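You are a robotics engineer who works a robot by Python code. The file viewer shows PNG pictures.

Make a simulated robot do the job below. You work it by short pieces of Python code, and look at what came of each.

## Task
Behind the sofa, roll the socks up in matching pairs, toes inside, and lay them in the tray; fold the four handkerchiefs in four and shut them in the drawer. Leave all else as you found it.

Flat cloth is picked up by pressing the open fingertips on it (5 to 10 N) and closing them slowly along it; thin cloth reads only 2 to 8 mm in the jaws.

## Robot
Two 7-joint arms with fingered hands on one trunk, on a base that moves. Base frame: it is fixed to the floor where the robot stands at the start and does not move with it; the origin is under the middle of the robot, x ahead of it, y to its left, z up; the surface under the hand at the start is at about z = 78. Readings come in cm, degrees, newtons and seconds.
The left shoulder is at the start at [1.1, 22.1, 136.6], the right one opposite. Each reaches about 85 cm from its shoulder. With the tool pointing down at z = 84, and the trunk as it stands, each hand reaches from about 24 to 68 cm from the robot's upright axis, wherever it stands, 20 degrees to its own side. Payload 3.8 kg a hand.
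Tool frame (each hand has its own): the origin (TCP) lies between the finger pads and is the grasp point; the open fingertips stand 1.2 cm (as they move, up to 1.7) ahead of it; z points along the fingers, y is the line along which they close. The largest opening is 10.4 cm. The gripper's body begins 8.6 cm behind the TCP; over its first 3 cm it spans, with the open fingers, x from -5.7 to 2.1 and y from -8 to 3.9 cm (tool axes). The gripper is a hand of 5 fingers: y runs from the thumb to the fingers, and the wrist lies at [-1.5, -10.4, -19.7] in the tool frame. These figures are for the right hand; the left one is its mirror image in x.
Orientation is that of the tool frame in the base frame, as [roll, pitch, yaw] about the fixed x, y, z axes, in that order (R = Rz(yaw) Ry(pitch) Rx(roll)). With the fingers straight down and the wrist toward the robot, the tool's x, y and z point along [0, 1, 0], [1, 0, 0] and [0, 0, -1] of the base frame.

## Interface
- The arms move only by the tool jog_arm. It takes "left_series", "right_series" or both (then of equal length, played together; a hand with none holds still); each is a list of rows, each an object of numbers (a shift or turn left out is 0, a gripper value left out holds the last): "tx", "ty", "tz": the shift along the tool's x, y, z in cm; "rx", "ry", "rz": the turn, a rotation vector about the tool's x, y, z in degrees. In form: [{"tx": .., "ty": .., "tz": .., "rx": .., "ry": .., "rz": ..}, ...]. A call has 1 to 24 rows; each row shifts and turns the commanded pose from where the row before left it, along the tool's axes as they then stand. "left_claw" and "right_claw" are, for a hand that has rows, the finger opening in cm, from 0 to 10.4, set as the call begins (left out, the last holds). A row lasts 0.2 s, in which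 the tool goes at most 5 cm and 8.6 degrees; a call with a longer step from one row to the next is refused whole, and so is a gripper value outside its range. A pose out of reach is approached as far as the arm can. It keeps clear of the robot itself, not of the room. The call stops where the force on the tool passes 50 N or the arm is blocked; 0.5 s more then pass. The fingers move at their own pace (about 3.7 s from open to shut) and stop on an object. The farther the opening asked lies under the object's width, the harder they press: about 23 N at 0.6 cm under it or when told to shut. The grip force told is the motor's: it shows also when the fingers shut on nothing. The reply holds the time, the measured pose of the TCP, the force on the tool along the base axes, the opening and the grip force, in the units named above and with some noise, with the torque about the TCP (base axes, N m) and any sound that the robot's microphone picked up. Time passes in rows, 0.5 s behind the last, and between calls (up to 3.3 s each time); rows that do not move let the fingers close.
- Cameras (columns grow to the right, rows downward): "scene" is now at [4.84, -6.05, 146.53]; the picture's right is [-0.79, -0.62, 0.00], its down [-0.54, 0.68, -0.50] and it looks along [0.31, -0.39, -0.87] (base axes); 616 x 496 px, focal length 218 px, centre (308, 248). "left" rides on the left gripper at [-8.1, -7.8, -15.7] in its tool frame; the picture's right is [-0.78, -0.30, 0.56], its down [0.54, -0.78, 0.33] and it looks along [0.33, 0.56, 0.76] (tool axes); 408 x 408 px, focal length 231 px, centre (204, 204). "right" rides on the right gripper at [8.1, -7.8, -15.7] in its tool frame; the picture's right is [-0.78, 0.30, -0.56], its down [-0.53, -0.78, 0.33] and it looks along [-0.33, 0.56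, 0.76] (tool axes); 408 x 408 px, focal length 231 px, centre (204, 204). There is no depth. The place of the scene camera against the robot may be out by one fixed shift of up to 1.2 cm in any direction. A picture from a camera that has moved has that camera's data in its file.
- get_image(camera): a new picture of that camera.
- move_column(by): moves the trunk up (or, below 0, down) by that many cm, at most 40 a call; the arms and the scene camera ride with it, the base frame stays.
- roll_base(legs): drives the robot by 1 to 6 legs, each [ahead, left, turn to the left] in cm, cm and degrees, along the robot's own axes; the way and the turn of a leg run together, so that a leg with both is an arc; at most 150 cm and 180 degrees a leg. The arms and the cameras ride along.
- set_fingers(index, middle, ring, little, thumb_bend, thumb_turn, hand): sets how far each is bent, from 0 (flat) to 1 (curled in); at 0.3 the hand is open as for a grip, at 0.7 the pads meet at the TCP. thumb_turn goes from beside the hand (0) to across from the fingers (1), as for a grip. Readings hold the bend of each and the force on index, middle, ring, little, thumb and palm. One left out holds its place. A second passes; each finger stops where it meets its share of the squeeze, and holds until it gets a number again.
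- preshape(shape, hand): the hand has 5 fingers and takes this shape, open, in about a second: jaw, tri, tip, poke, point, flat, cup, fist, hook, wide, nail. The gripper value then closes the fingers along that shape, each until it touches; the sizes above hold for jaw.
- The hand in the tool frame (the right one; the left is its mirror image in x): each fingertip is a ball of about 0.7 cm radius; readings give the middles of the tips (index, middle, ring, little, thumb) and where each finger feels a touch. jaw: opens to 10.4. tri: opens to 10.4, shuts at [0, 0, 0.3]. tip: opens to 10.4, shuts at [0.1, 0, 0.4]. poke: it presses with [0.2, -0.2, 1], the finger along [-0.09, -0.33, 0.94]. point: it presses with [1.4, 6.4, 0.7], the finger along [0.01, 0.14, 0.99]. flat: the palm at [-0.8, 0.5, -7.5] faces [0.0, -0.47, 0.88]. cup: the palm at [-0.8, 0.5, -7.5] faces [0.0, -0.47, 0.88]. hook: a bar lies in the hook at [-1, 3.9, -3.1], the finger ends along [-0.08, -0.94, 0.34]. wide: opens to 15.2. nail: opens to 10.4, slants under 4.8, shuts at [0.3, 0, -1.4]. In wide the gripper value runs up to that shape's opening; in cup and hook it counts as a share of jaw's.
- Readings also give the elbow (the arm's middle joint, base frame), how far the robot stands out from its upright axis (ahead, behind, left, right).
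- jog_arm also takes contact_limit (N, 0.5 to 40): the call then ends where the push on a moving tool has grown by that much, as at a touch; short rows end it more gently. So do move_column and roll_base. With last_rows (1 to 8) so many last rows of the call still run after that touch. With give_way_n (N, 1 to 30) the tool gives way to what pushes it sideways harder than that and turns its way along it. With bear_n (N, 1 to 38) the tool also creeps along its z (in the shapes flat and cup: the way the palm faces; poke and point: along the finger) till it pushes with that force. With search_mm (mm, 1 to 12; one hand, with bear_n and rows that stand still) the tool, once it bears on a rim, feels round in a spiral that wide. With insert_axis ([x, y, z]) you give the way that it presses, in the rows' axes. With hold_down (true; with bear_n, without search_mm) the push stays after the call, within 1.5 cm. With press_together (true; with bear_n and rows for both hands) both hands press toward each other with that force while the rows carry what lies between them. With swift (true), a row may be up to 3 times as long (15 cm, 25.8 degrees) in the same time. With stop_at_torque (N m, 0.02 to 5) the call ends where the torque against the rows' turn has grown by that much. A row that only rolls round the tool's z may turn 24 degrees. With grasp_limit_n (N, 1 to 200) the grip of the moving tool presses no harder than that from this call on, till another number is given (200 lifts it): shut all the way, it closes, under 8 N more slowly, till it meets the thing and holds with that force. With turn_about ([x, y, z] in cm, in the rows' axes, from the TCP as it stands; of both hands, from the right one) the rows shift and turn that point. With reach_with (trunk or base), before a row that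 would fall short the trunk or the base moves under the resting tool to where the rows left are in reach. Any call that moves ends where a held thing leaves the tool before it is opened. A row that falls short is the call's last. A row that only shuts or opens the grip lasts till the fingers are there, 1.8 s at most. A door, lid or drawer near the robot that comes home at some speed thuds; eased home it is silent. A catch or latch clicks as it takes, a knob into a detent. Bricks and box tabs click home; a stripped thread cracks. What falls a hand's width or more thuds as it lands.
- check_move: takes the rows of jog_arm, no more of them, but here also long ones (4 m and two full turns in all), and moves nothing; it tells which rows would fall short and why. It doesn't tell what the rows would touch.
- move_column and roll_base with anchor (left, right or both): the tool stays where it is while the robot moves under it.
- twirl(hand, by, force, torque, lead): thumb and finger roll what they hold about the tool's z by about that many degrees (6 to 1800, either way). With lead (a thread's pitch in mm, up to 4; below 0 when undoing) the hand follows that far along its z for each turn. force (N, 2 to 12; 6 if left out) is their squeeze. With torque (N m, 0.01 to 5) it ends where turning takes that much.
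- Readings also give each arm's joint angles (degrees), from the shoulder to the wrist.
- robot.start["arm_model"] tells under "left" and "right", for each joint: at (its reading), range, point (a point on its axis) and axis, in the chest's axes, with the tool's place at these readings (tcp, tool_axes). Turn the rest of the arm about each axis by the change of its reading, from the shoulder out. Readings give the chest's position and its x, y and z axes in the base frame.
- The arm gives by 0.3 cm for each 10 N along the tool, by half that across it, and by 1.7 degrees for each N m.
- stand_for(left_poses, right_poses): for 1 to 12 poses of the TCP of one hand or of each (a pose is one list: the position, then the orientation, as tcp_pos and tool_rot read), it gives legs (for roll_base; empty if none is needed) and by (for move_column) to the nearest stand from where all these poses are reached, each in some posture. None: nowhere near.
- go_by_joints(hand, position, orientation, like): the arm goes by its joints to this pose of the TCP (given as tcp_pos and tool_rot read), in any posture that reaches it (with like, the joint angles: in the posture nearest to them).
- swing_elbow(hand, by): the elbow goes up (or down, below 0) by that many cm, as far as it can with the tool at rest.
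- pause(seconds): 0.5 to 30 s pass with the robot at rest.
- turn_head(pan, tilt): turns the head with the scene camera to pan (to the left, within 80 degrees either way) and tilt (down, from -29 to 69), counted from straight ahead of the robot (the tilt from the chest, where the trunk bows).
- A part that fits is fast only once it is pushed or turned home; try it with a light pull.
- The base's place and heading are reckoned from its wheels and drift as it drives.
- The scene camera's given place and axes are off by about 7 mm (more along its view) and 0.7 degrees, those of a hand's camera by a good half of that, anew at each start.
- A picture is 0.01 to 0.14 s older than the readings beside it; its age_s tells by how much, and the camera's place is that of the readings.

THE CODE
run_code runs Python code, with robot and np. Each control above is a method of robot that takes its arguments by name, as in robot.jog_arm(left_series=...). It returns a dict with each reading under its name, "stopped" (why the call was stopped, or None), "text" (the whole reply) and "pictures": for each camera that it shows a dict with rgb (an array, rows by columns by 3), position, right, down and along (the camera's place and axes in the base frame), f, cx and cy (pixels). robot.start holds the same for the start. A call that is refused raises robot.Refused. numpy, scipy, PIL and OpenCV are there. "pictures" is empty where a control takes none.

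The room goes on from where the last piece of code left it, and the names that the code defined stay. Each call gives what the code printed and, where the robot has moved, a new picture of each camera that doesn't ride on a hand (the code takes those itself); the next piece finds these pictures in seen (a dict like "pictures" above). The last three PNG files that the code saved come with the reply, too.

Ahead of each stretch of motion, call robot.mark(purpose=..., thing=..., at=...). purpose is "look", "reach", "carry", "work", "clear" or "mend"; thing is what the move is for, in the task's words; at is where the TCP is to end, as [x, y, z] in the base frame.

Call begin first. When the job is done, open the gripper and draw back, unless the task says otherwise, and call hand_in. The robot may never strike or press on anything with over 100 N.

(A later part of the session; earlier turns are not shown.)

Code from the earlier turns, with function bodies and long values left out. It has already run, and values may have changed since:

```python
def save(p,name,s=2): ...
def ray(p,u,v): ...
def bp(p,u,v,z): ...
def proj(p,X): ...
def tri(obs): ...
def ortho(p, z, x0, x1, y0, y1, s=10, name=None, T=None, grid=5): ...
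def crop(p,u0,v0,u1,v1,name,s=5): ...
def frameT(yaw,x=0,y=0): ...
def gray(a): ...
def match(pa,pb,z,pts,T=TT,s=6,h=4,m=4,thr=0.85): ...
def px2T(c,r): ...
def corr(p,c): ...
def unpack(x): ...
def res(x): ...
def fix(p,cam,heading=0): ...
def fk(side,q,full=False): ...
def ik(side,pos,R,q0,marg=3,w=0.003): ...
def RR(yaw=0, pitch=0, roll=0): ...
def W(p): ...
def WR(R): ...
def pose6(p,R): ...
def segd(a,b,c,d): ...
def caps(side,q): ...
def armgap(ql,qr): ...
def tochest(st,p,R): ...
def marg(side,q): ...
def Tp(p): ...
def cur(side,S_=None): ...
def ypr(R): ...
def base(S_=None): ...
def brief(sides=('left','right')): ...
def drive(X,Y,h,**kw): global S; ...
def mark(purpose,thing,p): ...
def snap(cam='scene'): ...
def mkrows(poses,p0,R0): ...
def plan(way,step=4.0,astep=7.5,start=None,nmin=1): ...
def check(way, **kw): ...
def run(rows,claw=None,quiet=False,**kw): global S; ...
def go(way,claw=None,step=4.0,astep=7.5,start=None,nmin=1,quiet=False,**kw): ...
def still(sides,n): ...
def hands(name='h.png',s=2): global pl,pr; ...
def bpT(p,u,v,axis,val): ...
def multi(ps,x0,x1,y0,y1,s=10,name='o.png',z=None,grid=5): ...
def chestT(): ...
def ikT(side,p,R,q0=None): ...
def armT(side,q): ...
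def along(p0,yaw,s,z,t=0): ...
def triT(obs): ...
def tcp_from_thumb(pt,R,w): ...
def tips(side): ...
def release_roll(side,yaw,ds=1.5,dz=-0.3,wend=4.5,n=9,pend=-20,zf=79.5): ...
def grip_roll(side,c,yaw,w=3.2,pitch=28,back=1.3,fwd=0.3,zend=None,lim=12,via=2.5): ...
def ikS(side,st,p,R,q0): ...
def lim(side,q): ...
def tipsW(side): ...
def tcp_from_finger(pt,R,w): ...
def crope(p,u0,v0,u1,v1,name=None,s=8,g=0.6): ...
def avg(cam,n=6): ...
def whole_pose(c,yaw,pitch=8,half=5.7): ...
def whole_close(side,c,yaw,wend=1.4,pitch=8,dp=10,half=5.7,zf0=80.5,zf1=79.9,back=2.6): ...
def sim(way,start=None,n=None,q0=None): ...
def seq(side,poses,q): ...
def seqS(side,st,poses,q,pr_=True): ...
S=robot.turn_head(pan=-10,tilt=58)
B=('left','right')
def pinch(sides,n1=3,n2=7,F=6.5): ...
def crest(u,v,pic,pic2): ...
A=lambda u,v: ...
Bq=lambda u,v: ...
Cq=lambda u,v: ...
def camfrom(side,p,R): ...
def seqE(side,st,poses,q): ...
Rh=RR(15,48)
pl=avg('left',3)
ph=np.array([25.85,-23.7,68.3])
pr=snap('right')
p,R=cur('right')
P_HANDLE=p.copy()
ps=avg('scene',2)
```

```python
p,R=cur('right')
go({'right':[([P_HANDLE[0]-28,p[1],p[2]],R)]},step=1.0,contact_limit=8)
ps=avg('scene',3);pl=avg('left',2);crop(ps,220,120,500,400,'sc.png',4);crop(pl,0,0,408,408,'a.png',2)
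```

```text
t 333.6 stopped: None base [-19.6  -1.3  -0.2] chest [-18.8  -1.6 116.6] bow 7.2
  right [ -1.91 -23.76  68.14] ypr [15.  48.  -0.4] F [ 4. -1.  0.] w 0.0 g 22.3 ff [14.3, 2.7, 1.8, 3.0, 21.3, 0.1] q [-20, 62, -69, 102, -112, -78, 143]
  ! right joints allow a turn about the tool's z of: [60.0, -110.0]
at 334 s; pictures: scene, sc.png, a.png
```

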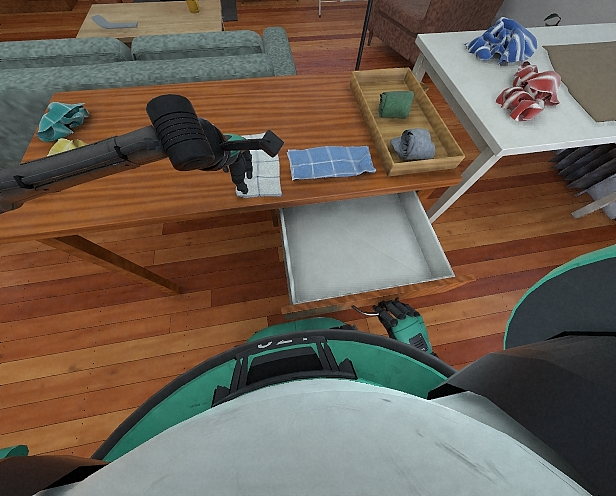

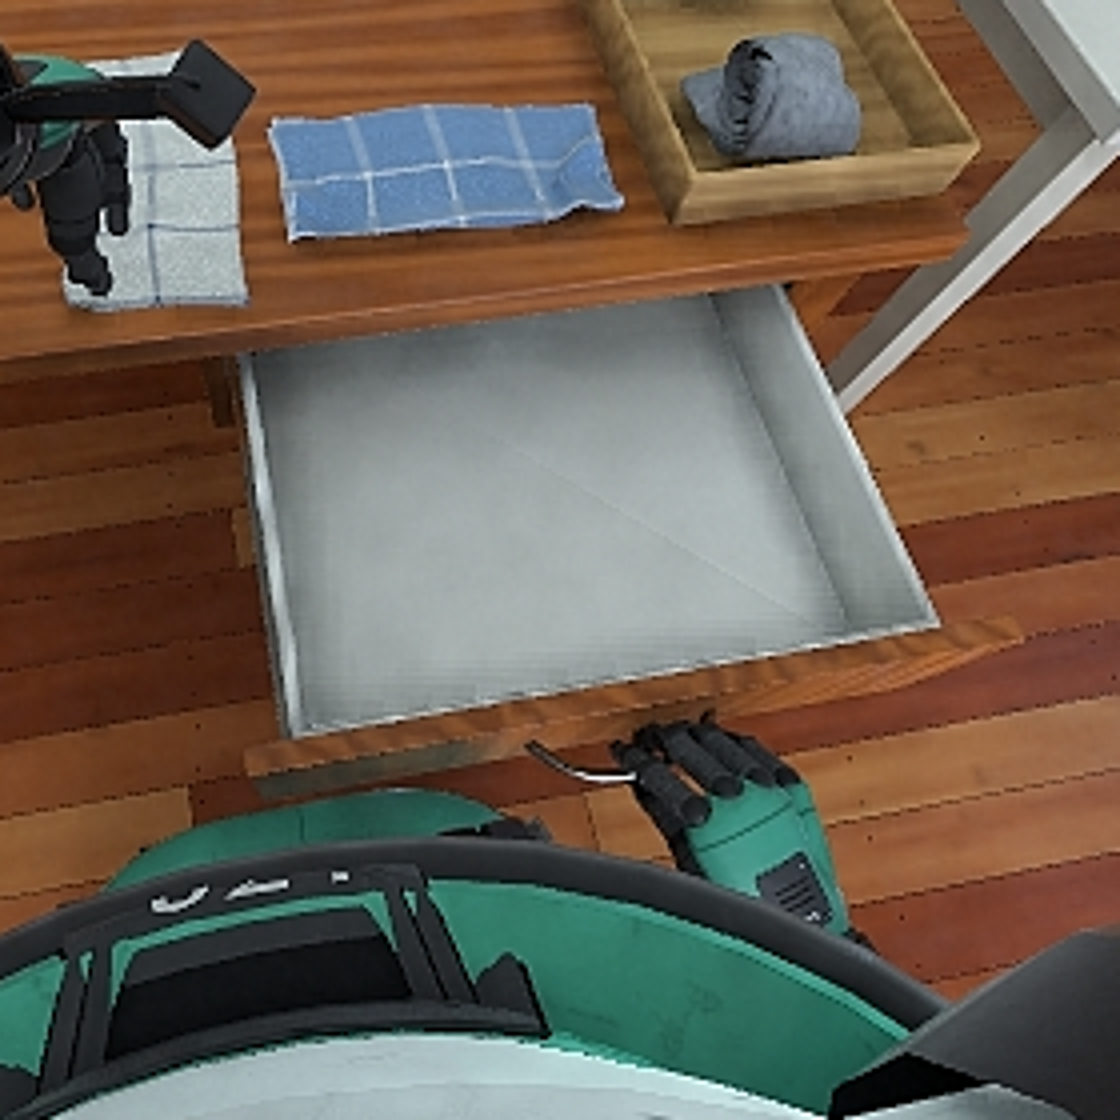

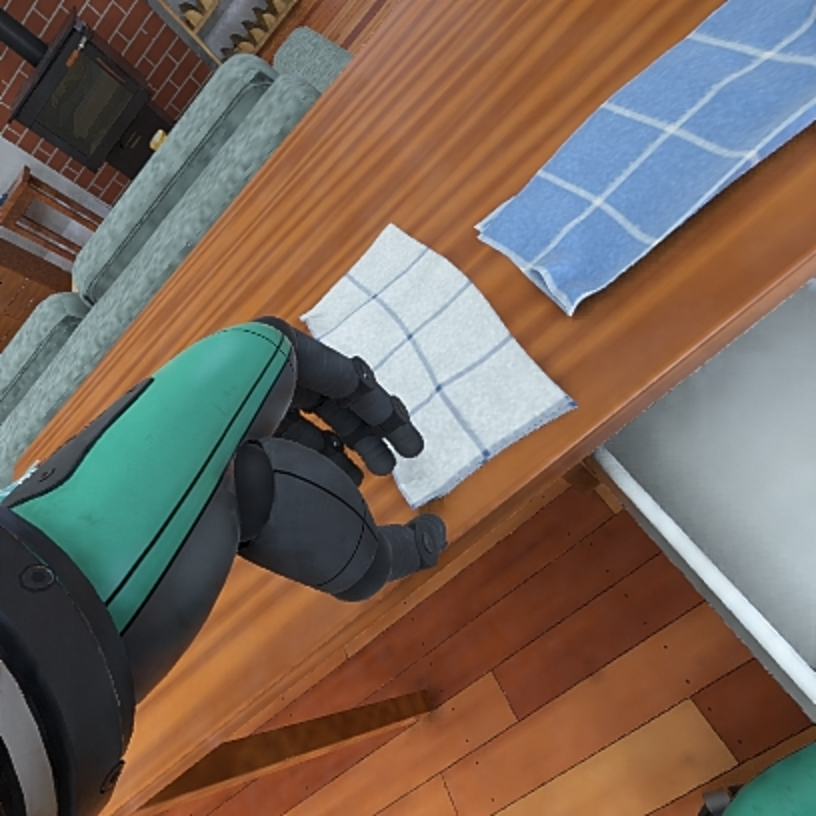

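```python
A=lambda u,v:(ps,220+u/4,120+v/4)
for z in (71,72,73): print(z,[bpT(*A(u,v),2,z).round(1) for u,v in ((247,355),(297,735),(778,285),(937,627))],bpT(pl,598/2,450/2,2,z).round(1),bpT(pl,812/2,695/2,2,z).round(1))
print('front top',[bpT(*A(u,v),2,74.6).round(1) for u,v in ((245,748),(248,775),(1010,617),(1022,637))])
for yy in (-42.3,-43,-43.7): print(yy,[bpT(*A(u,v),1,yy).round(1) for u,v in ((712,295),(848,620),(772,287),(928,625))])
p,R=cur('right')
way={'right':[(p-R[:,2]*3,R),((-3,-29,80),RR(25,25)),((10,-30,88),RR(50,5)),((28,-24,88),RR(80,0)),((39.8,-19,84),RR(90,0))],
     'left':[((28.5,4,88),RR(-10,0)),((30,4,88),RR(-8,0)),((34,3.5,88),RR(-5,0)),((40,3,86.5),RR(-2,0)),((43.6,2.3,84),RR(0,0))]}
Q=sim(way);check(way)
```

```text
71 [array([31. , -2.9, 71. ]), array([ 2.6, -2.3, 71. ]), array([ 30.9, -45.3,  71. ]), array([  2.3, -45.3,  71. ])] [30.3 -2.9 71. ] [14.4 -2.4 71. ]
72 [array([30.3, -2.9, 72. ]), array([ 2.4, -2.3, 72. ]), array([ 30.2, -44.6,  72. ]), array([  2.1, -44.5,  72. ])] [30.  -2.9 72. ] [14.5 -2.4 72. ]
73 [array([29.6, -2.9, 73. ]), array([ 2.2, -2.4, 73. ]), array([ 29.5, -43.8,  73. ]), array([  1.9, -43.7,  73. ])] [29.6 -2.9 73. ] [14.7 -2.4 73. ]
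front top [array([ 1.7,  0.7, 74.6]), array([ 0.2,  0.7, 74.6]), array([  1.5, -47.4,  74.6]), array([  0.2, -47.5,  74.6])]
-42.3 [array([ 33.4, -42.3,  67.2]), array([  4.6, -42.3,  66.9]), array([ 28.5, -42.3,  74.2]), array([  2. , -42.3,  74.2])]
-43 [array([ 34.1, -43. ,  66.2]), array([  4.8, -43. ,  65.9]), array([ 29.2, -43. ,  73.3]), array([  2.1, -43. ,  73.3])]
-43.7 [array([ 34.9, -43.7,  65.1]), array([  5. , -43.7,  64.8]), array([ 29.8, -43.7,  72.4]), array([  2.3, -43.7,  72.4])]
 0 r [ -4. -25.  71.] e0.0 31j7 [ -24   68  -70  108 -111  -80  141] l [29.  4. 88.] e0.0 26j4 [ 75  42 -81 118  38 -76  68] gap 32.2
 2 r [ -4. -28.  77.] e0.0 14j4 [ -25   94  -71  130 -101  -73  139] l [29.  4. 88.] e0.0 27j4 [ 75  42 -81 117  38 -77  68] gap 32.2
 4 r [ -2. -29.  82.] e0.9 3j4 [-22 117 -70 141 -99 -64 148] l [31.  4. 88.] e0.0 30j4 [ 75  40 -81 114  39 -77  68] gap 32.2
 6 r [  4. -30.  86.] e2.5 3j2 [-28 144 -51 141 -98 -61 169] l [32.  4. 88.] e0.0 34j4 [ 76  38 -81 110  39 -76  68] gap 31.1
 8 r [ 11. -30.  88.] e3.1 3j2 [-14 144 -36 141 -90 -31 169] l [34.  3. 88.] e0.0 39j4 [ 77  36 -80 105  39 -76  67] gap 26.4
10 r [ 19. -28.  88.] e0.0 20j4 [  5 100 -19 124 -59  36 126] l [37.  3. 88.] e0.0 41j6 [ 77  33 -80  99  40 -74  66] gap 21.6
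12 r [ 26. -25.  88.] e0.0 39j4 [ 39  62 -34 105 -84  72 129] l [39.  3. 87.] e0.0 43j6 [ 77  29 -80  92  40 -72  64] gap 16.7
14 r [ 33. -22.  87.] e0.0 34j6 [ 54  45 -41  84 -89  81 119] l [42.  3. 86.] e0.0 46j6 [ 77  26 -81  84  40 -69  63] gap 13.3
16 r [ 40. -19.  84.] e0.0 31j6 [ 65  28 -46  54 -92  84 104] l [44.  2. 84.] e0.0 45j2 [ 77  22 -81  77  39 -66  62] gap 11.6
16 r [ 40. -19.  84.] e0.0 31j6 [ 65  28 -46  54 -92  84 104] l [44.  2. 84.] e0.0 45j2 [ 77  22 -81  77  39 -66  62] gap 11.6
check: right hand would fall short: row 3, 4, 5 (row 3: joint 4 at its end (1 is at the shoulder); short by 12.2 cm and 26.0 degrees; another posture of the arm reaches the last pose; with reach_with the robot looks for a place from which the rows are in reach)
left fingertips at the last pose, as now bent (base frame): [[43.4, -13.8, 83.7], [44.0, -12.2, 83.7], [44.5, -10.6, 84.1], [45.2, -9.3, 85.3], [39.7, -11.8, 83.8]]
right fingertips at the last pose, as now bent (base frame): [[30.5, -30.3, 83.7], [31.9, -31.3, 83.8], [33.5, -32.0, 84.2], [35.0, -32.4, 85.3], [30.3, -31.9, 83.9]]
at 334 s; pictures: scene
```

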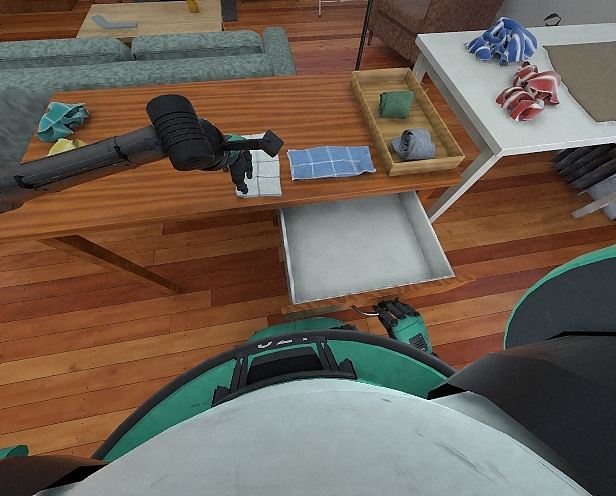

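```python
way={'right':[(p-R[:,2]*3,R),((-3,-26,79),RR(12,52)),((12,-26,82),RR(8,36)),((25,-25,85),RR(20,8)),((33,-22,86),RR(55,0)),((39.8,-19,84),RR(90,0))],
     'left':[((28.5,4,88),RR(-10,0)),((29,4,88),RR(-9,0)),((31,4,88),RR(-7,0)),((35,3.5,88),RR(-5,0)),((40,3,86.5),RR(-2,0)),((43.6,2.3,84),RR(0,0))]}
Q=sim(way)
rows=plan(way)
print(len(rows['right']));print(robot.check_move(right_series=rows['right'][:24],left_series=rows['left'][:24])['text'][:600])
```

```text
0 r [ -4. -24.  71.] e0.0 31j7 [ -24   67  -70  107 -112  -82  141] l [29.  4. 88.] e0.0 26j4 [ 75  43 -81 118  38 -76  68] gap 32.2
 2 r [ -3. -26.  79.] e0.0 23j4 [ -27   79  -70  121 -111  -89  137] l [29.  4. 88.] e0.0 26j4 [ 75  42 -81 118  38 -77  69] gap 32.2
 4 r [  3. -26.  81.] e0.0 10j4 [-23  88 -65 134 -95 -80 133] l [30.  4. 88.] e0.0 28j4 [ 75  41 -81 116  38 -77  69] gap 31.1
 6 r [ 12. -26.  82.] e0.1 3j4 [-12  93 -55 141 -69 -64 127] l [31.  4. 88.] e0.0 31j4 [ 75  40 -81 113  39 -77  68] gap 26.6
 8 r [ 19. -26.  84.] e0.2 3j4 [ -2  97 -39 141 -31 -40 109] l [33.  4. 88.] e0.0 35j4 [ 76  38 -81 109  39 -76  67] gap 23.3
10 r [ 24. -25.  85.] e0.0 13j4 [ 16  82 -33 131  35 -39  46] l [35.  4. 88.] e0.0 40j4 [ 77  35 -80 104  40 -75  66] gap 17.6
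12 r [ 28. -24.  86.] e0.0 25j4 [ 30  70 -37 119  61 -46  10] l [37.  3. 88.] e0.0 41j6 [ 77  33 -80  99  40 -74  65] gap 17.0
14 r [ 31. -23.  86.] e0.0 37j4 [ 41  60 -40 107  74 -57 -15] l [39.  3. 87.] e0.0 43j6 [ 77  30 -80  93  40 -72  64] gap 16.2
16 r [ 34. -21.  86.] e0.0 48j6 [ 49  49 -42  93  82 -67 -35] l [41.  3. 86.] e0.0 45j6 [ 77  27 -81  87  40 -70  63] gap 14.3
18 r [ 37. -20.  85.] e0.0 40j6 [ 57  40 -44  76  87 -75 -56] l [42.  3. 85.] e0.0 47j6 [ 77  24 -81  82  39 -68  62] gap 12.8
20 r [ 40. -19.  84.] e0.0 31j6 [ 66  28 -47  54  88 -84 -76] l [44.  2. 84.] e0.0 45j2 [ 77  22 -81  77  39 -66  62] gap 11.6
20 r [ 40. -19.  84.] e0.0 31j6 [ 66  28 -47  54  88 -84 -76] l [44.  2. 84.] e0.0 45j2 [ 77  22 -81  77  39 -66  62] gap 11.6
21
every row is in reach
left fingertips at the last pose, as now bent (base frame): [[43.4, -13.8, 83.6], [44.0, -12.2, 83.6], [44.6, -10.6, 84.1], [45.2, -9.3, 85.3], [39.8, -11.8, 83.7]]
right fingertips at the last pose, as now bent (base frame): [[30.4, -30.3, 83.7], [31.9, -31.3, 83.8], [33.4, -32.0, 84.2], [34.9, -32.4, 85.3], [30.3, -31.9, 83.9]]
at 334 s; pictures: scene
```

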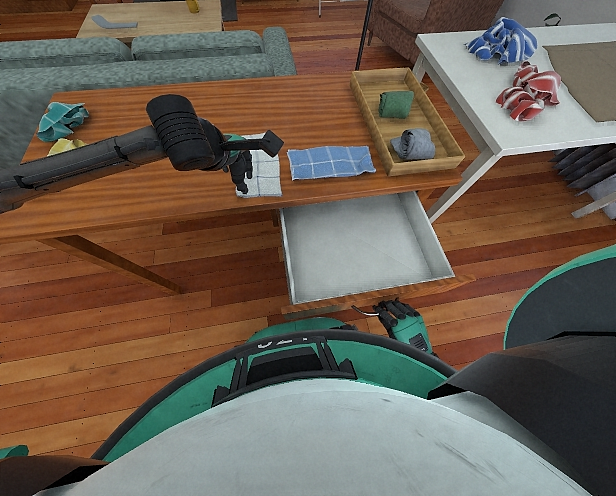

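```python
mark('clear','drawer',p-R[:,2]*3)
go({'right':[(p-[0.6,0,0],R)]},claw={'right':2.6},nmin=5,quiet=True)
print(S['right_grip_width'],S['right_force'])
p,R=cur('right')
way['right']=[(p-R[:,2]*3,R),((-3.5,-26,79),RR(12,54)),((12,-26,81.5),RR(8,44)),((25,-25,84.5),RR(20,16)),((33,-22,86),RR(55,2)),((39.8,-19,84),RR(90,0))]
mark('reach','blue and white handkerchiefs',(39.8,-19,79.2))
go(way,claw={'left':3.4,'right':3.4})
hands('h.png');ps=avg('scene',2);multi([pl,pr],28,60,-36,14,s=15,name='o.png')
print(tips('left').round(1));print(tips('right').round(1))
```

```text
2.83 [-0.7, -0.1, 0.3]
t 340.1 stopped: None base [-19.6  -1.3  -0.2] chest [-18.9  -1.6 116.7] bow 7.2
  right [ 39.87 -18.96  84.01] ypr [90. -0.  0.] F [ 0.3 -0.2  0.2] w 3.49 g 0.0 ff [0.1, 0.0, 0.0, 0.0, 0.0, 0.0] q [67, 29, -50, 54, 91, -82, -77]
  left [43.53  2.25 84.03] ypr [-0.1  0.2  0.1] F [ 0.1 -0.2 -0.3] w 3.42 g 0.1 ff [0.0, 0.0, 0.0, 0.1, 0.0, 0.0] q [76, 22, -80, 77, 38, -67, 62]
  ! left joints allow a turn about the tool's z of: [90.0, -70.0]
  ! right joints allow a turn about the tool's z of: [210.0, -20.0]
[[45.9  1.7 83.7]
 [45.9  3.3 83.7]
 [45.9  5.  84. ]
 [46.1  6.4 85.3]
 [41.   2.3 83.7]]
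[[ 39.3 -16.6  83.6]
 [ 40.9 -16.5  83.6]
 [ 42.6 -16.5  84. ]
 [ 44.2 -16.4  85.3]
 [ 39.9 -21.3  83.8]]
at 340 s; pictures: scene, h.png, o.png
```

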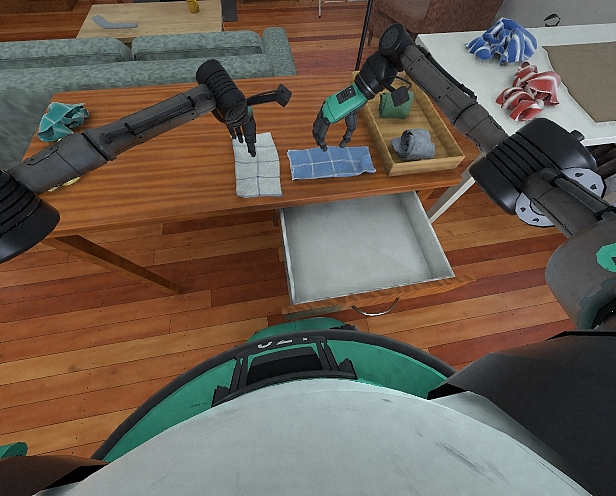

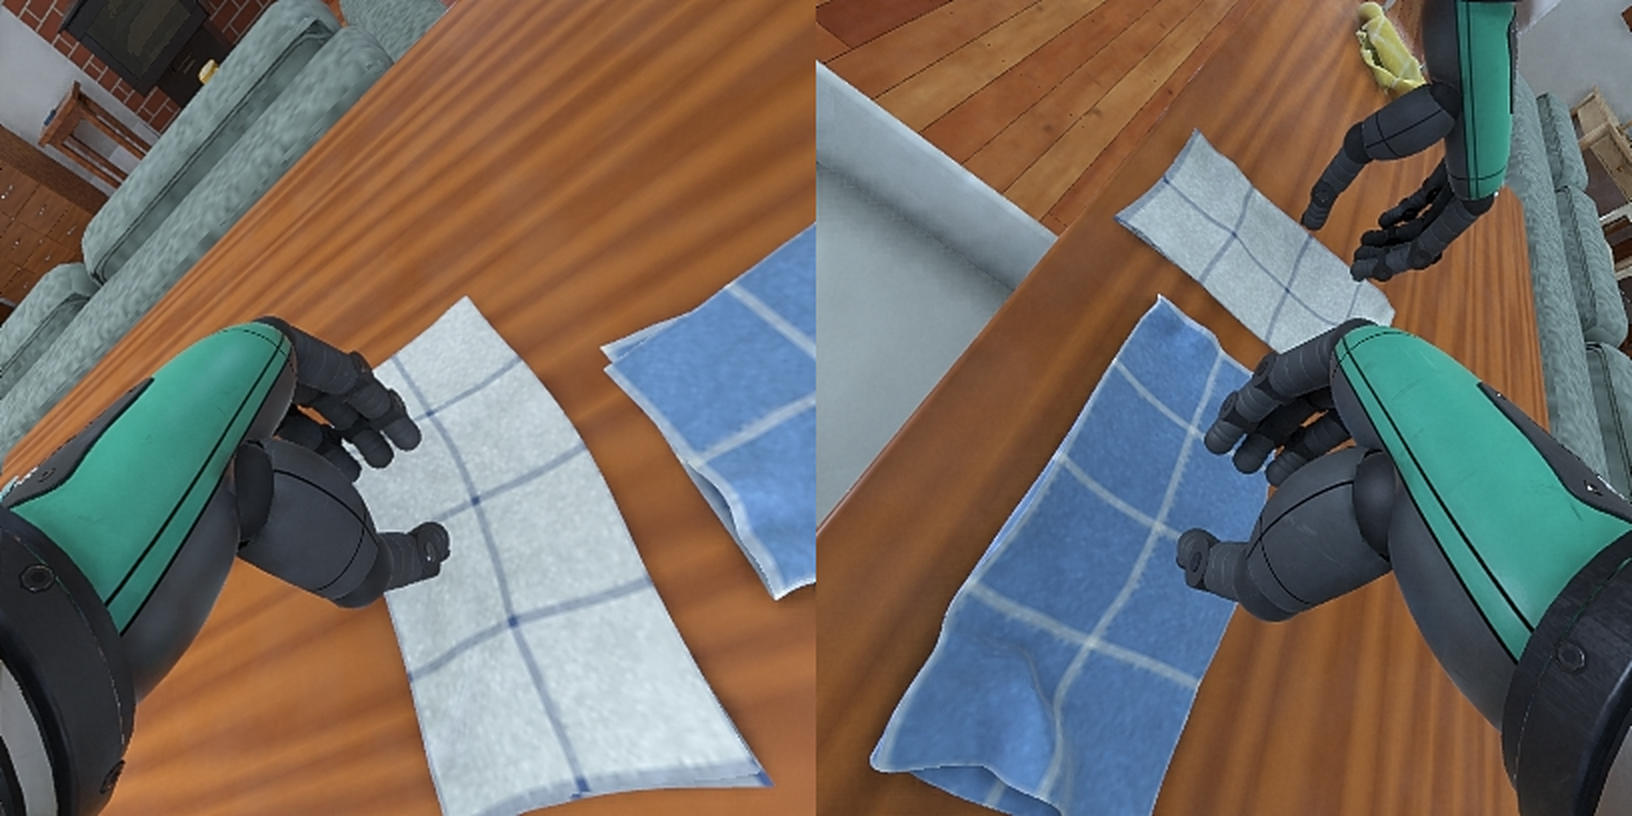

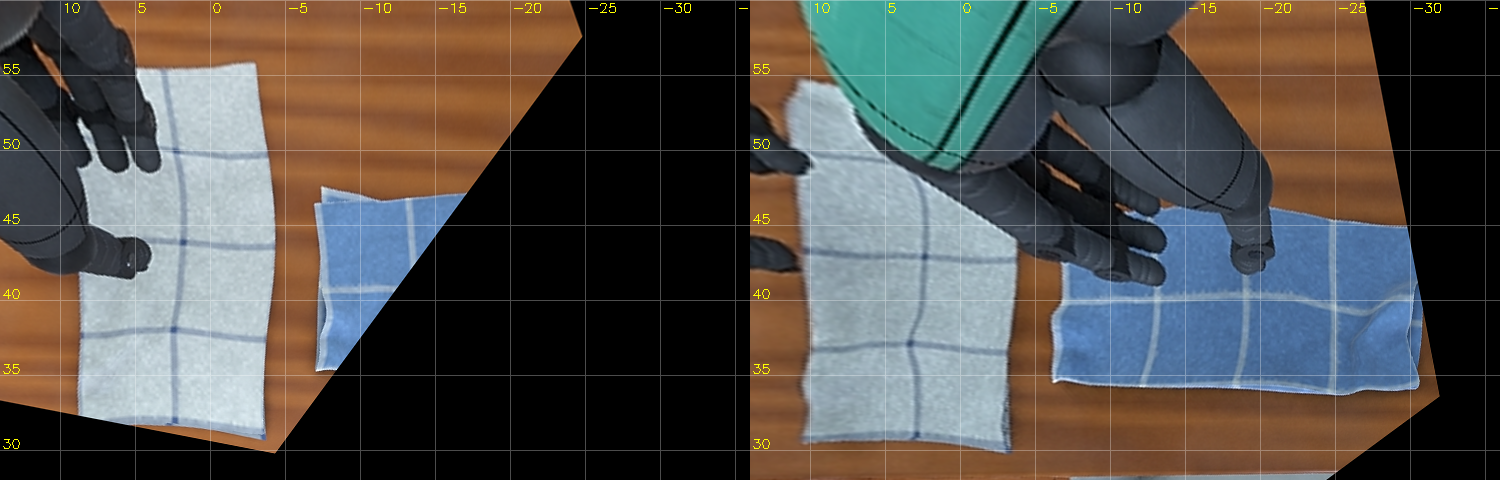

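```python
go({'left':[((43.65,1.7,79.9),RR(0,0))],'right':[((39.8,-19.15,79.9),RR(90,0))]},step=2,quiet=True,grasp_limit_n=18)
pinch(B,n1=4,n2=8)
print(S['left_fingertips'],S['right_fingertips'])
mark('work','blue and white handkerchiefs',(39.8,-19.15,92))
go({'left':[((43.65,1.7,84),RR(0,0))],'right':[((39.8,-19.15,84),RR(90,0))]},step=1.5,grasp_limit_n=14)
print(S['left_fingertips'],S['right_fingertips'])
hands('h.png');ps=avg('scene',2);crop(ps,210,100,390,220,'sc.png',6)
```

```text
contact z [np.float64(79.17), np.float64(78.99)]
t 346.4 stopped: None base [-19.6  -1.3  -0.2] chest [-19.1  -1.5 116.8] bow 7.0
  left [43.73  1.62 79.27] ypr [-0.2 -0.1  0.2] F [-0.9 -1.1  5.8] w 0.0 g 18.1 ff [0.0, 0.0, 0.0, 0.0, 0.0, 0.0] q [73, 18, -83, 70, 36, -61, 62]
  right [ 39.76 -19.05  78.98] ypr [89.9 -0.  -0.3] F [0.3 0.  6.6] w 0.0 g 18.2 ff [0.1, 0.1, 0.0, 0.0, 0.0, 0.0] q [64, 26, -50, 47, 90, -79, -83]
  ! left joints allow a turn about the tool's z of: [80.0, -60.0]
  ! right joints allow a turn about the tool's z of: [200.0, -10.0]
[[-0.31, 0.57, 0.59], [1.2, 0.42, 0.53], [2.83, -0.01, -0.01], [4.14, 0.3, -1.25], [0.15, -0.94, 0.49]] [[0.36, -0.31, 0.18], [-1.09, -0.02, 0.5], [-2.77, 0.02, -0.05], [-4.29, 0.14, -1.2], [-0.11, -1.1, 0.29]]
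t 347.7 stopped: None base [-19.6  -1.3  -0.2] chest [-18.9  -1.5 116.8] bow 7.1
  left [43.65  1.8  83.55] ypr [ 0.4 -0.3  0.1] F [-0.1 -0.4 -0.5] w 0.0 g 13.9 ff [0.0, 0.0, 0.1, 0.0, 0.0, 0.0] q [76, 20, -80, 75, 38, -67, 62]
  right [ 39.86 -19.23  83.64] ypr [89.8 -0.   0.4] F [ 0.5 -0.4 -0.1] w 0.0 g 13.9 ff [0.1, 0.0, 0.0, 0.0, 0.0, 0.1] q [66, 28, -49, 53, 90, -83, -77]
  ! left joints allow a turn about the tool's z of: [90.0, -70.0]
  ! right joints allow a turn about the tool's z of: [210.0, -20.0]
[[-0.72, 0.56, 0.5], [1.1, 0.45, 0.51], [2.83, -0.01, -0.01], [4.14, 0.3, -1.25], [0.0, -0.78, 0.42]] [[0.49, -0.06, 0.29], [-1.37, 0.06, 0.44], [-2.77, 0.02, -0.05], [-4.29, 0.14, -1.2], [-0.13, -0.89, 0.14]]
at 348 s; pictures: scene, h.png, sc.png
```

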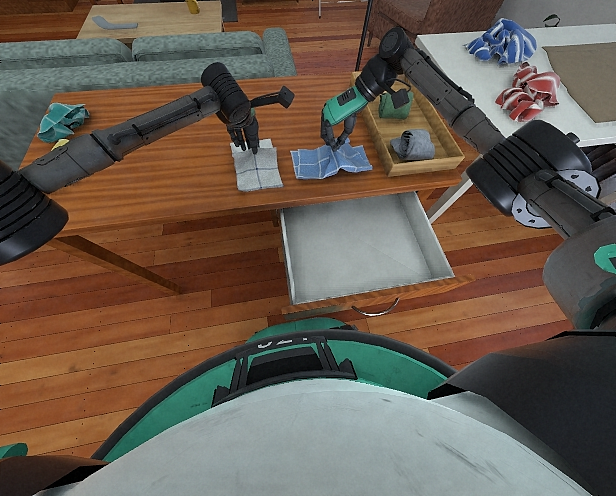

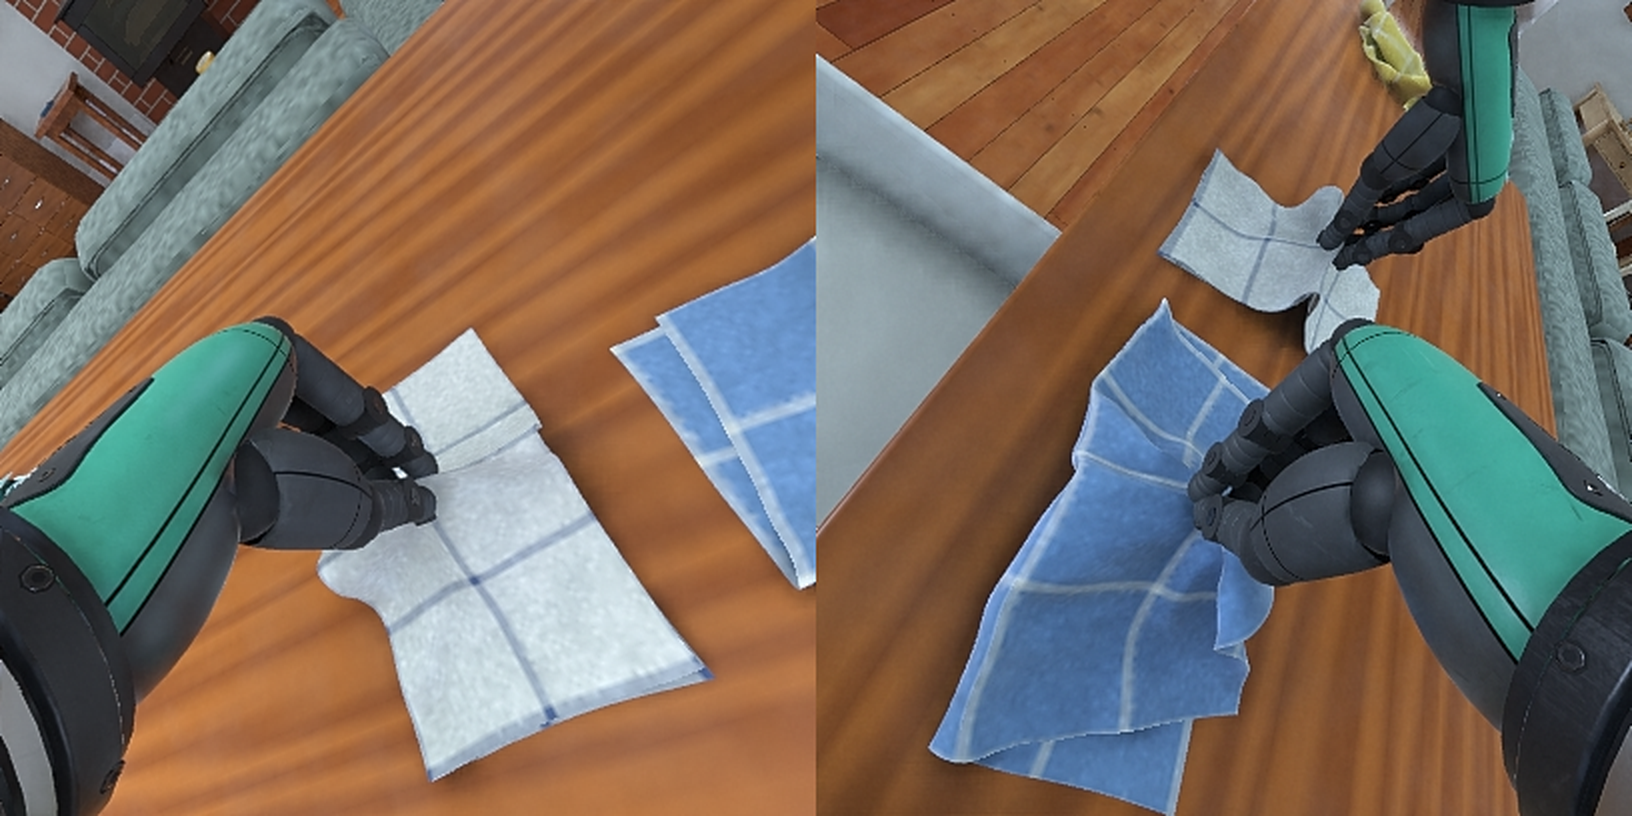

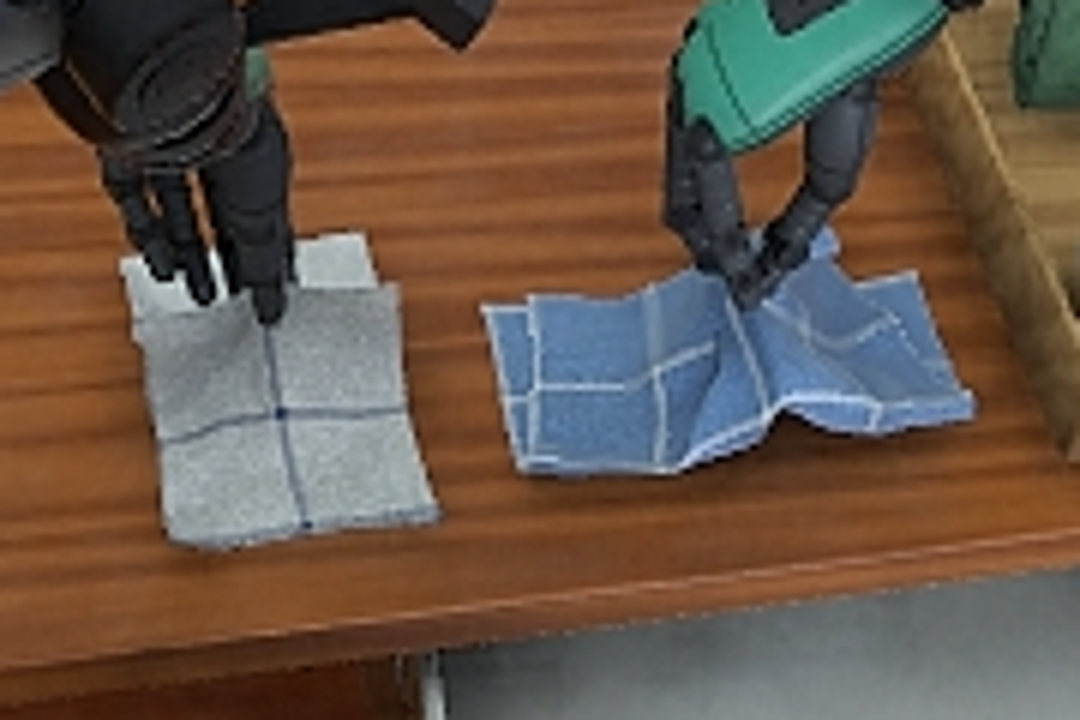

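```python
mark('mend','blue handkerchief',(39.4,-19.15,79))
go({'left':[((43.65,2.5,92.3),RR(0,0))],'right':[((39.7,-19.15,79.6),RR(90,0))]},step=2)
run(still(['right'],12),claw={'right':5.6},bear_n=3)
hands('h.png');ps=avg('scene',2);crop(ps,210,80,390,200,'sc.png',6)
```

```text
t 349.5 stopped: None base [-19.6  -1.3  -0.2] chest [-18.9  -1.5 116.7] bow 7.1
  left [43.56  2.54 92.23] ypr [-0.1  0.1 -0.1] F [  3.4  -6.9 -10.4] w 0.0 g 14.0 ff [0.0, 0.1, 0.0, 0.0, 0.0, 0.1] q [82, 23, -76, 81, 44, -74, 58]
  right [ 39.67 -19.05  79.56] ypr [90.4 -0.   0. ] F [ 0.3 -0.2  1.1] w 0.0 g 13.8 ff [0.1, 0.1, 0.0, 0.0, 0.1, 0.0] q [64, 26, -49, 48, 89, -80, -82]
  ! left joints allow a turn about the tool's z of: [90.0, -80.0]
  ! right joints allow a turn about the tool's z of: [200.0, -20.0]
t 353.5 stopped: None base [-19.6  -1.3  -0.2] chest [-18.9  -1.5 116.7] bow 7.1
  right [ 39.71 -19.09  79.08] ypr [90.4  0.2  0. ] F [ 0.9 -0.6  2.9] w 5.62 g 0.0 ff [0.0, 0.0, 0.1, 0.0, 0.1, 0.0] q [64, 25, -49, 47, 89, -80, -83]
  ! right joints allow a turn about the tool's z of: [200.0, -10.0]
at 357 s; pictures: scene, h.png, sc.png
```

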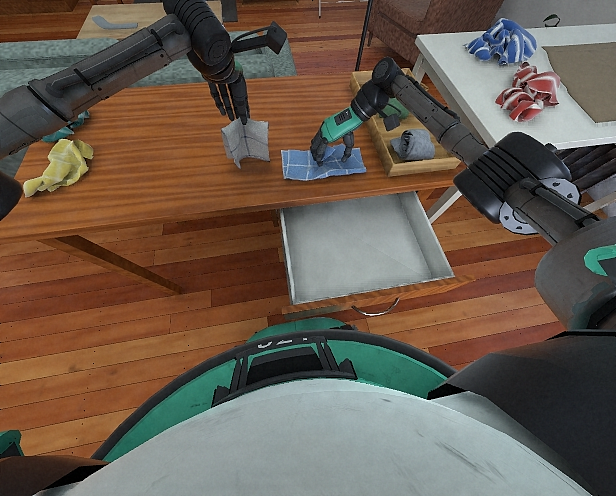

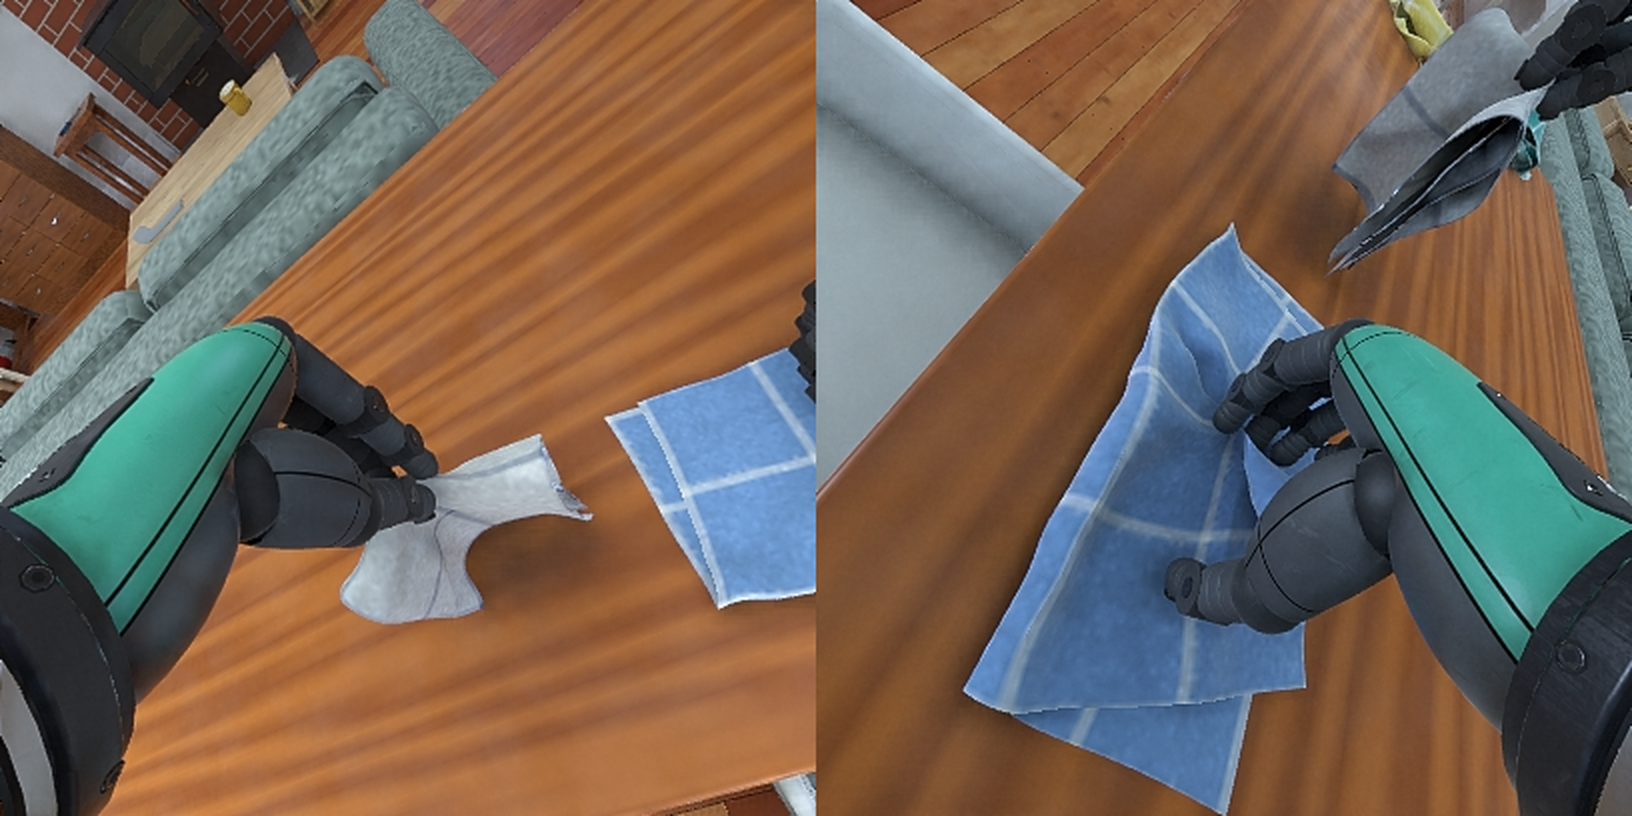

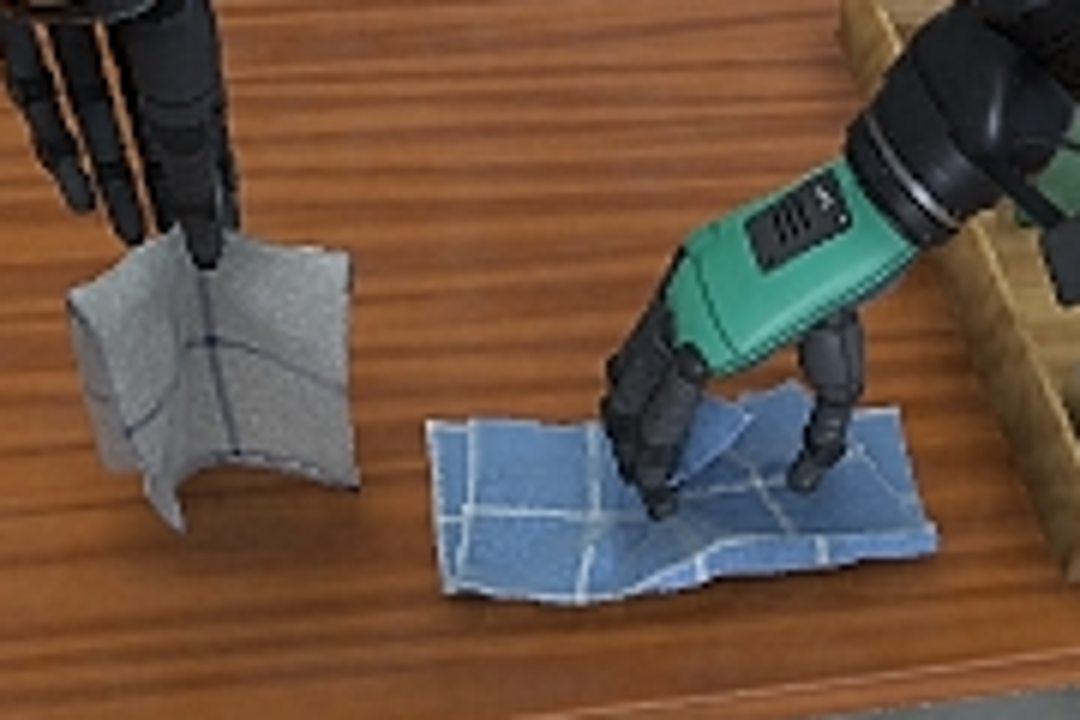

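```python
print(triT([(ps,210+180/6,80+530/6),(pl,482/2,610/2)]),triT([(ps,210+358/6,80+487/6),(pl,592/2,517/2)]),triT([(ps,210+72/6,80+295/6),(pl,342/2,597/2)]),triT([(ps,210+348/6,80+255/6),(pl,540/2,436/2)]))
wayW={'left':[((33,-2,93),RR(-40,0)),((20.5,-8.5,91),RR(-85,0)),((19.5,-9.5,82),RR(-90,0))],
      'right':[((39.7,-19.1,84),RR(90,0)),((39.5,-22,88),RR(80,0)),((39,-25,89),RR(70,0))]}
Q=sim(wayW)
lay=[((20,-10.5,77.8),RR(-90,-3)),((20.6,-14,75.6),RR(-90,-6)),((21.2,-18.5,72),RR(-90,-10)),((21.6,-22.5,68.7),RR(-90,-14)),((21.7,-25,67.2),RR(-90,-16))]
seq('left',lay,Q['left'])
check({'left':wayW['left']+lay})
```

```text
(array([40.24,  6.87, 79.53]), np.float64(0.3)) (array([42.41, -1.56, 78.83]), np.float64(0.8)) (array([41.28,  8.08, 90.88]), np.float64(0.1)) (array([43.69, -2.78, 89.7 ]), np.float64(1.6))
 0 l [42.  2. 93.] e0.0 42j6 [ 82  26 -76  87  46 -73  54] r [ 40. -19.  80.] e0.0 35j6 [ 64  26 -49  49  89 -80 -82] gap 16.6
 2 l [38.  0. 93.] e0.0 46j6 [ 81  31 -76  95  52 -69  43] r [ 40. -19.  82.] e0.0 33j6 [ 65  27 -49  52  89 -82 -79] gap 14.6
 4 l [34. -2. 93.] e0.0 43j4 [ 80  33 -76 101  58 -65  32] r [ 40. -19.  84.] e0.0 32j6 [ 66  28 -48  54  89 -83 -77] gap 12.9
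 6 l [30. -4. 93.] e0.0 38j4 [ 79  35 -76 106  65 -62  20] r [ 40. -19.  85.] e0.0 32j6 [ 65  30 -48  58  89 -83 -73] gap 12.2
 8 l [25. -6. 92.] e0.0 34j4 [ 78  34 -77 110  71 -61   9] r [ 40. -20.  86.] e0.0 33j6 [ 65  33 -47  61  89 -82 -69] gap 13.0
10 l [21. -8. 91.] e0.0 34j4 [ 77  32 -77 110  77 -61  -5] r [ 40. -22.  88.] e0.0 33j6 [ 65  35 -46  64  89 -82 -65] gap 14.4
12 l [20. -9. 87.] e0.0 37j4 [ 73  29 -80 107  78 -58 -15] r [ 39. -24.  89.] e0.0 36j6 [ 63  40 -44  69  89 -79 -58] gap 15.5
13 l [20. -9. 82.] e0.0 41j4 [ 69  28 -83 103  77 -53 -21] r [ 39. -25.  89.] e0.0 37j6 [ 61  42 -43  72  89 -78 -55] gap 17.1
  left [ 20.  -10.5  77.8] [-90.  -3.   0.] e 0.0 [ 67  23 -86  95  74 -52 -22] 46j2 elbow [  9.  29. 102.]
  left [ 20.6 -14.   75.6] [-90.  -6.   0.] e 0.0 [ 67  14 -88  86  72 -53 -21] 37j2 elbow [ 10.  25. 102.]
  left [ 21.2 -18.5  72. ] [-90. -10.   0.] e 0.0 [ 66   0 -90  68  71 -53 -23] 23j2 elbow [ 10.  18. 101.]
  left [ 21.6 -22.5  68.7] [-90. -14.   0.] e 0.0 [ 64 -15 -91  45  72 -53 -30] 8j2 elbow [  8.  10. 101.]
  left [ 21.7 -25.   67.2] [-90. -16.   0.] e 1.25 [ 61 -20 -90  39  69 -51 -31] 3j2 elbow [  6.   8. 101.]
check: left hand would fall short: row 8 (row 8: the arm would meet the robot's body; short by 1.3 cm and 1.0 degrees; the last pose is in reach with the trunk moved by -10.0 cm; with reach_with the robot looks for a place from which the rows are in reach)
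left fingertips at the last pose, as now bent (base frame): [[11.0, -31.1, 66.6], [12.8, -31.6, 66.7], [14.5, -31.7, 67.5], [15.7, -32.8, 68.4], [12.2, -30.2, 67.1]]
at 358 s; pictures: scene
```

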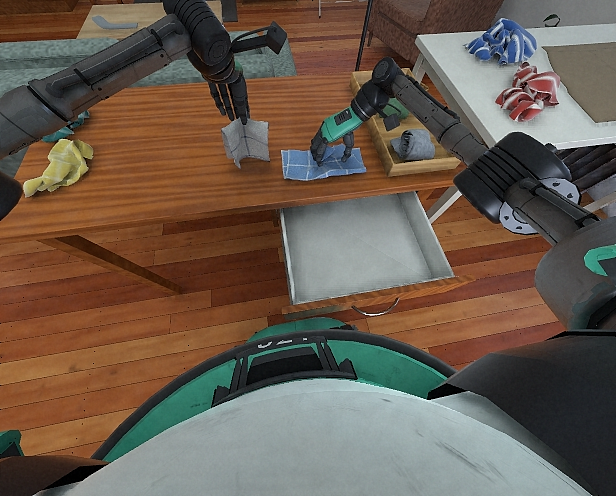

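```python
mark('carry','white handkerchief',(22,-24.3,67.4))
wayW['left']=[((33,-2,93.5),RR(-40,0)),((20.5,-7.5,92),RR(-85,0)),((19.5,-8.3,82),RR(-90,0))]
go(wayW,step=3.2,quiet=True)
lay=[((20,-9.5,78.6),RR(-90,-3)),((20.8,-13.5,76.2),RR(-90,-6)),((21.5,-18,72.6),RR(-90,-7)),((22,-22,69.3),RR(-90,-6))]
go({'left':lay},step=1.5)
hands('h.png');ps=avg('scene',3);crop(ps,260,130,440,290,'sc.png',6)
```

```text
t 364.7 stopped: None base [-19.6  -1.3  -0.2] chest [-18.9  -1.6 116.7] bow 7.2
  left [ 21.97 -21.97  69.3 ] ypr [-90.   -6.1   0. ] F [ 0.4  0.  -0.2] w 0.0 g 14.0 ff [0.0, 0.1, 0.0, 0.1, 0.1, 0.1] q [62, -7, -89, 55, 74, -48, -32]
  ! left joints allow a turn about the tool's z of: [20.0, -90.0]
at 365 s; pictures: scene, h.png, sc.png
```

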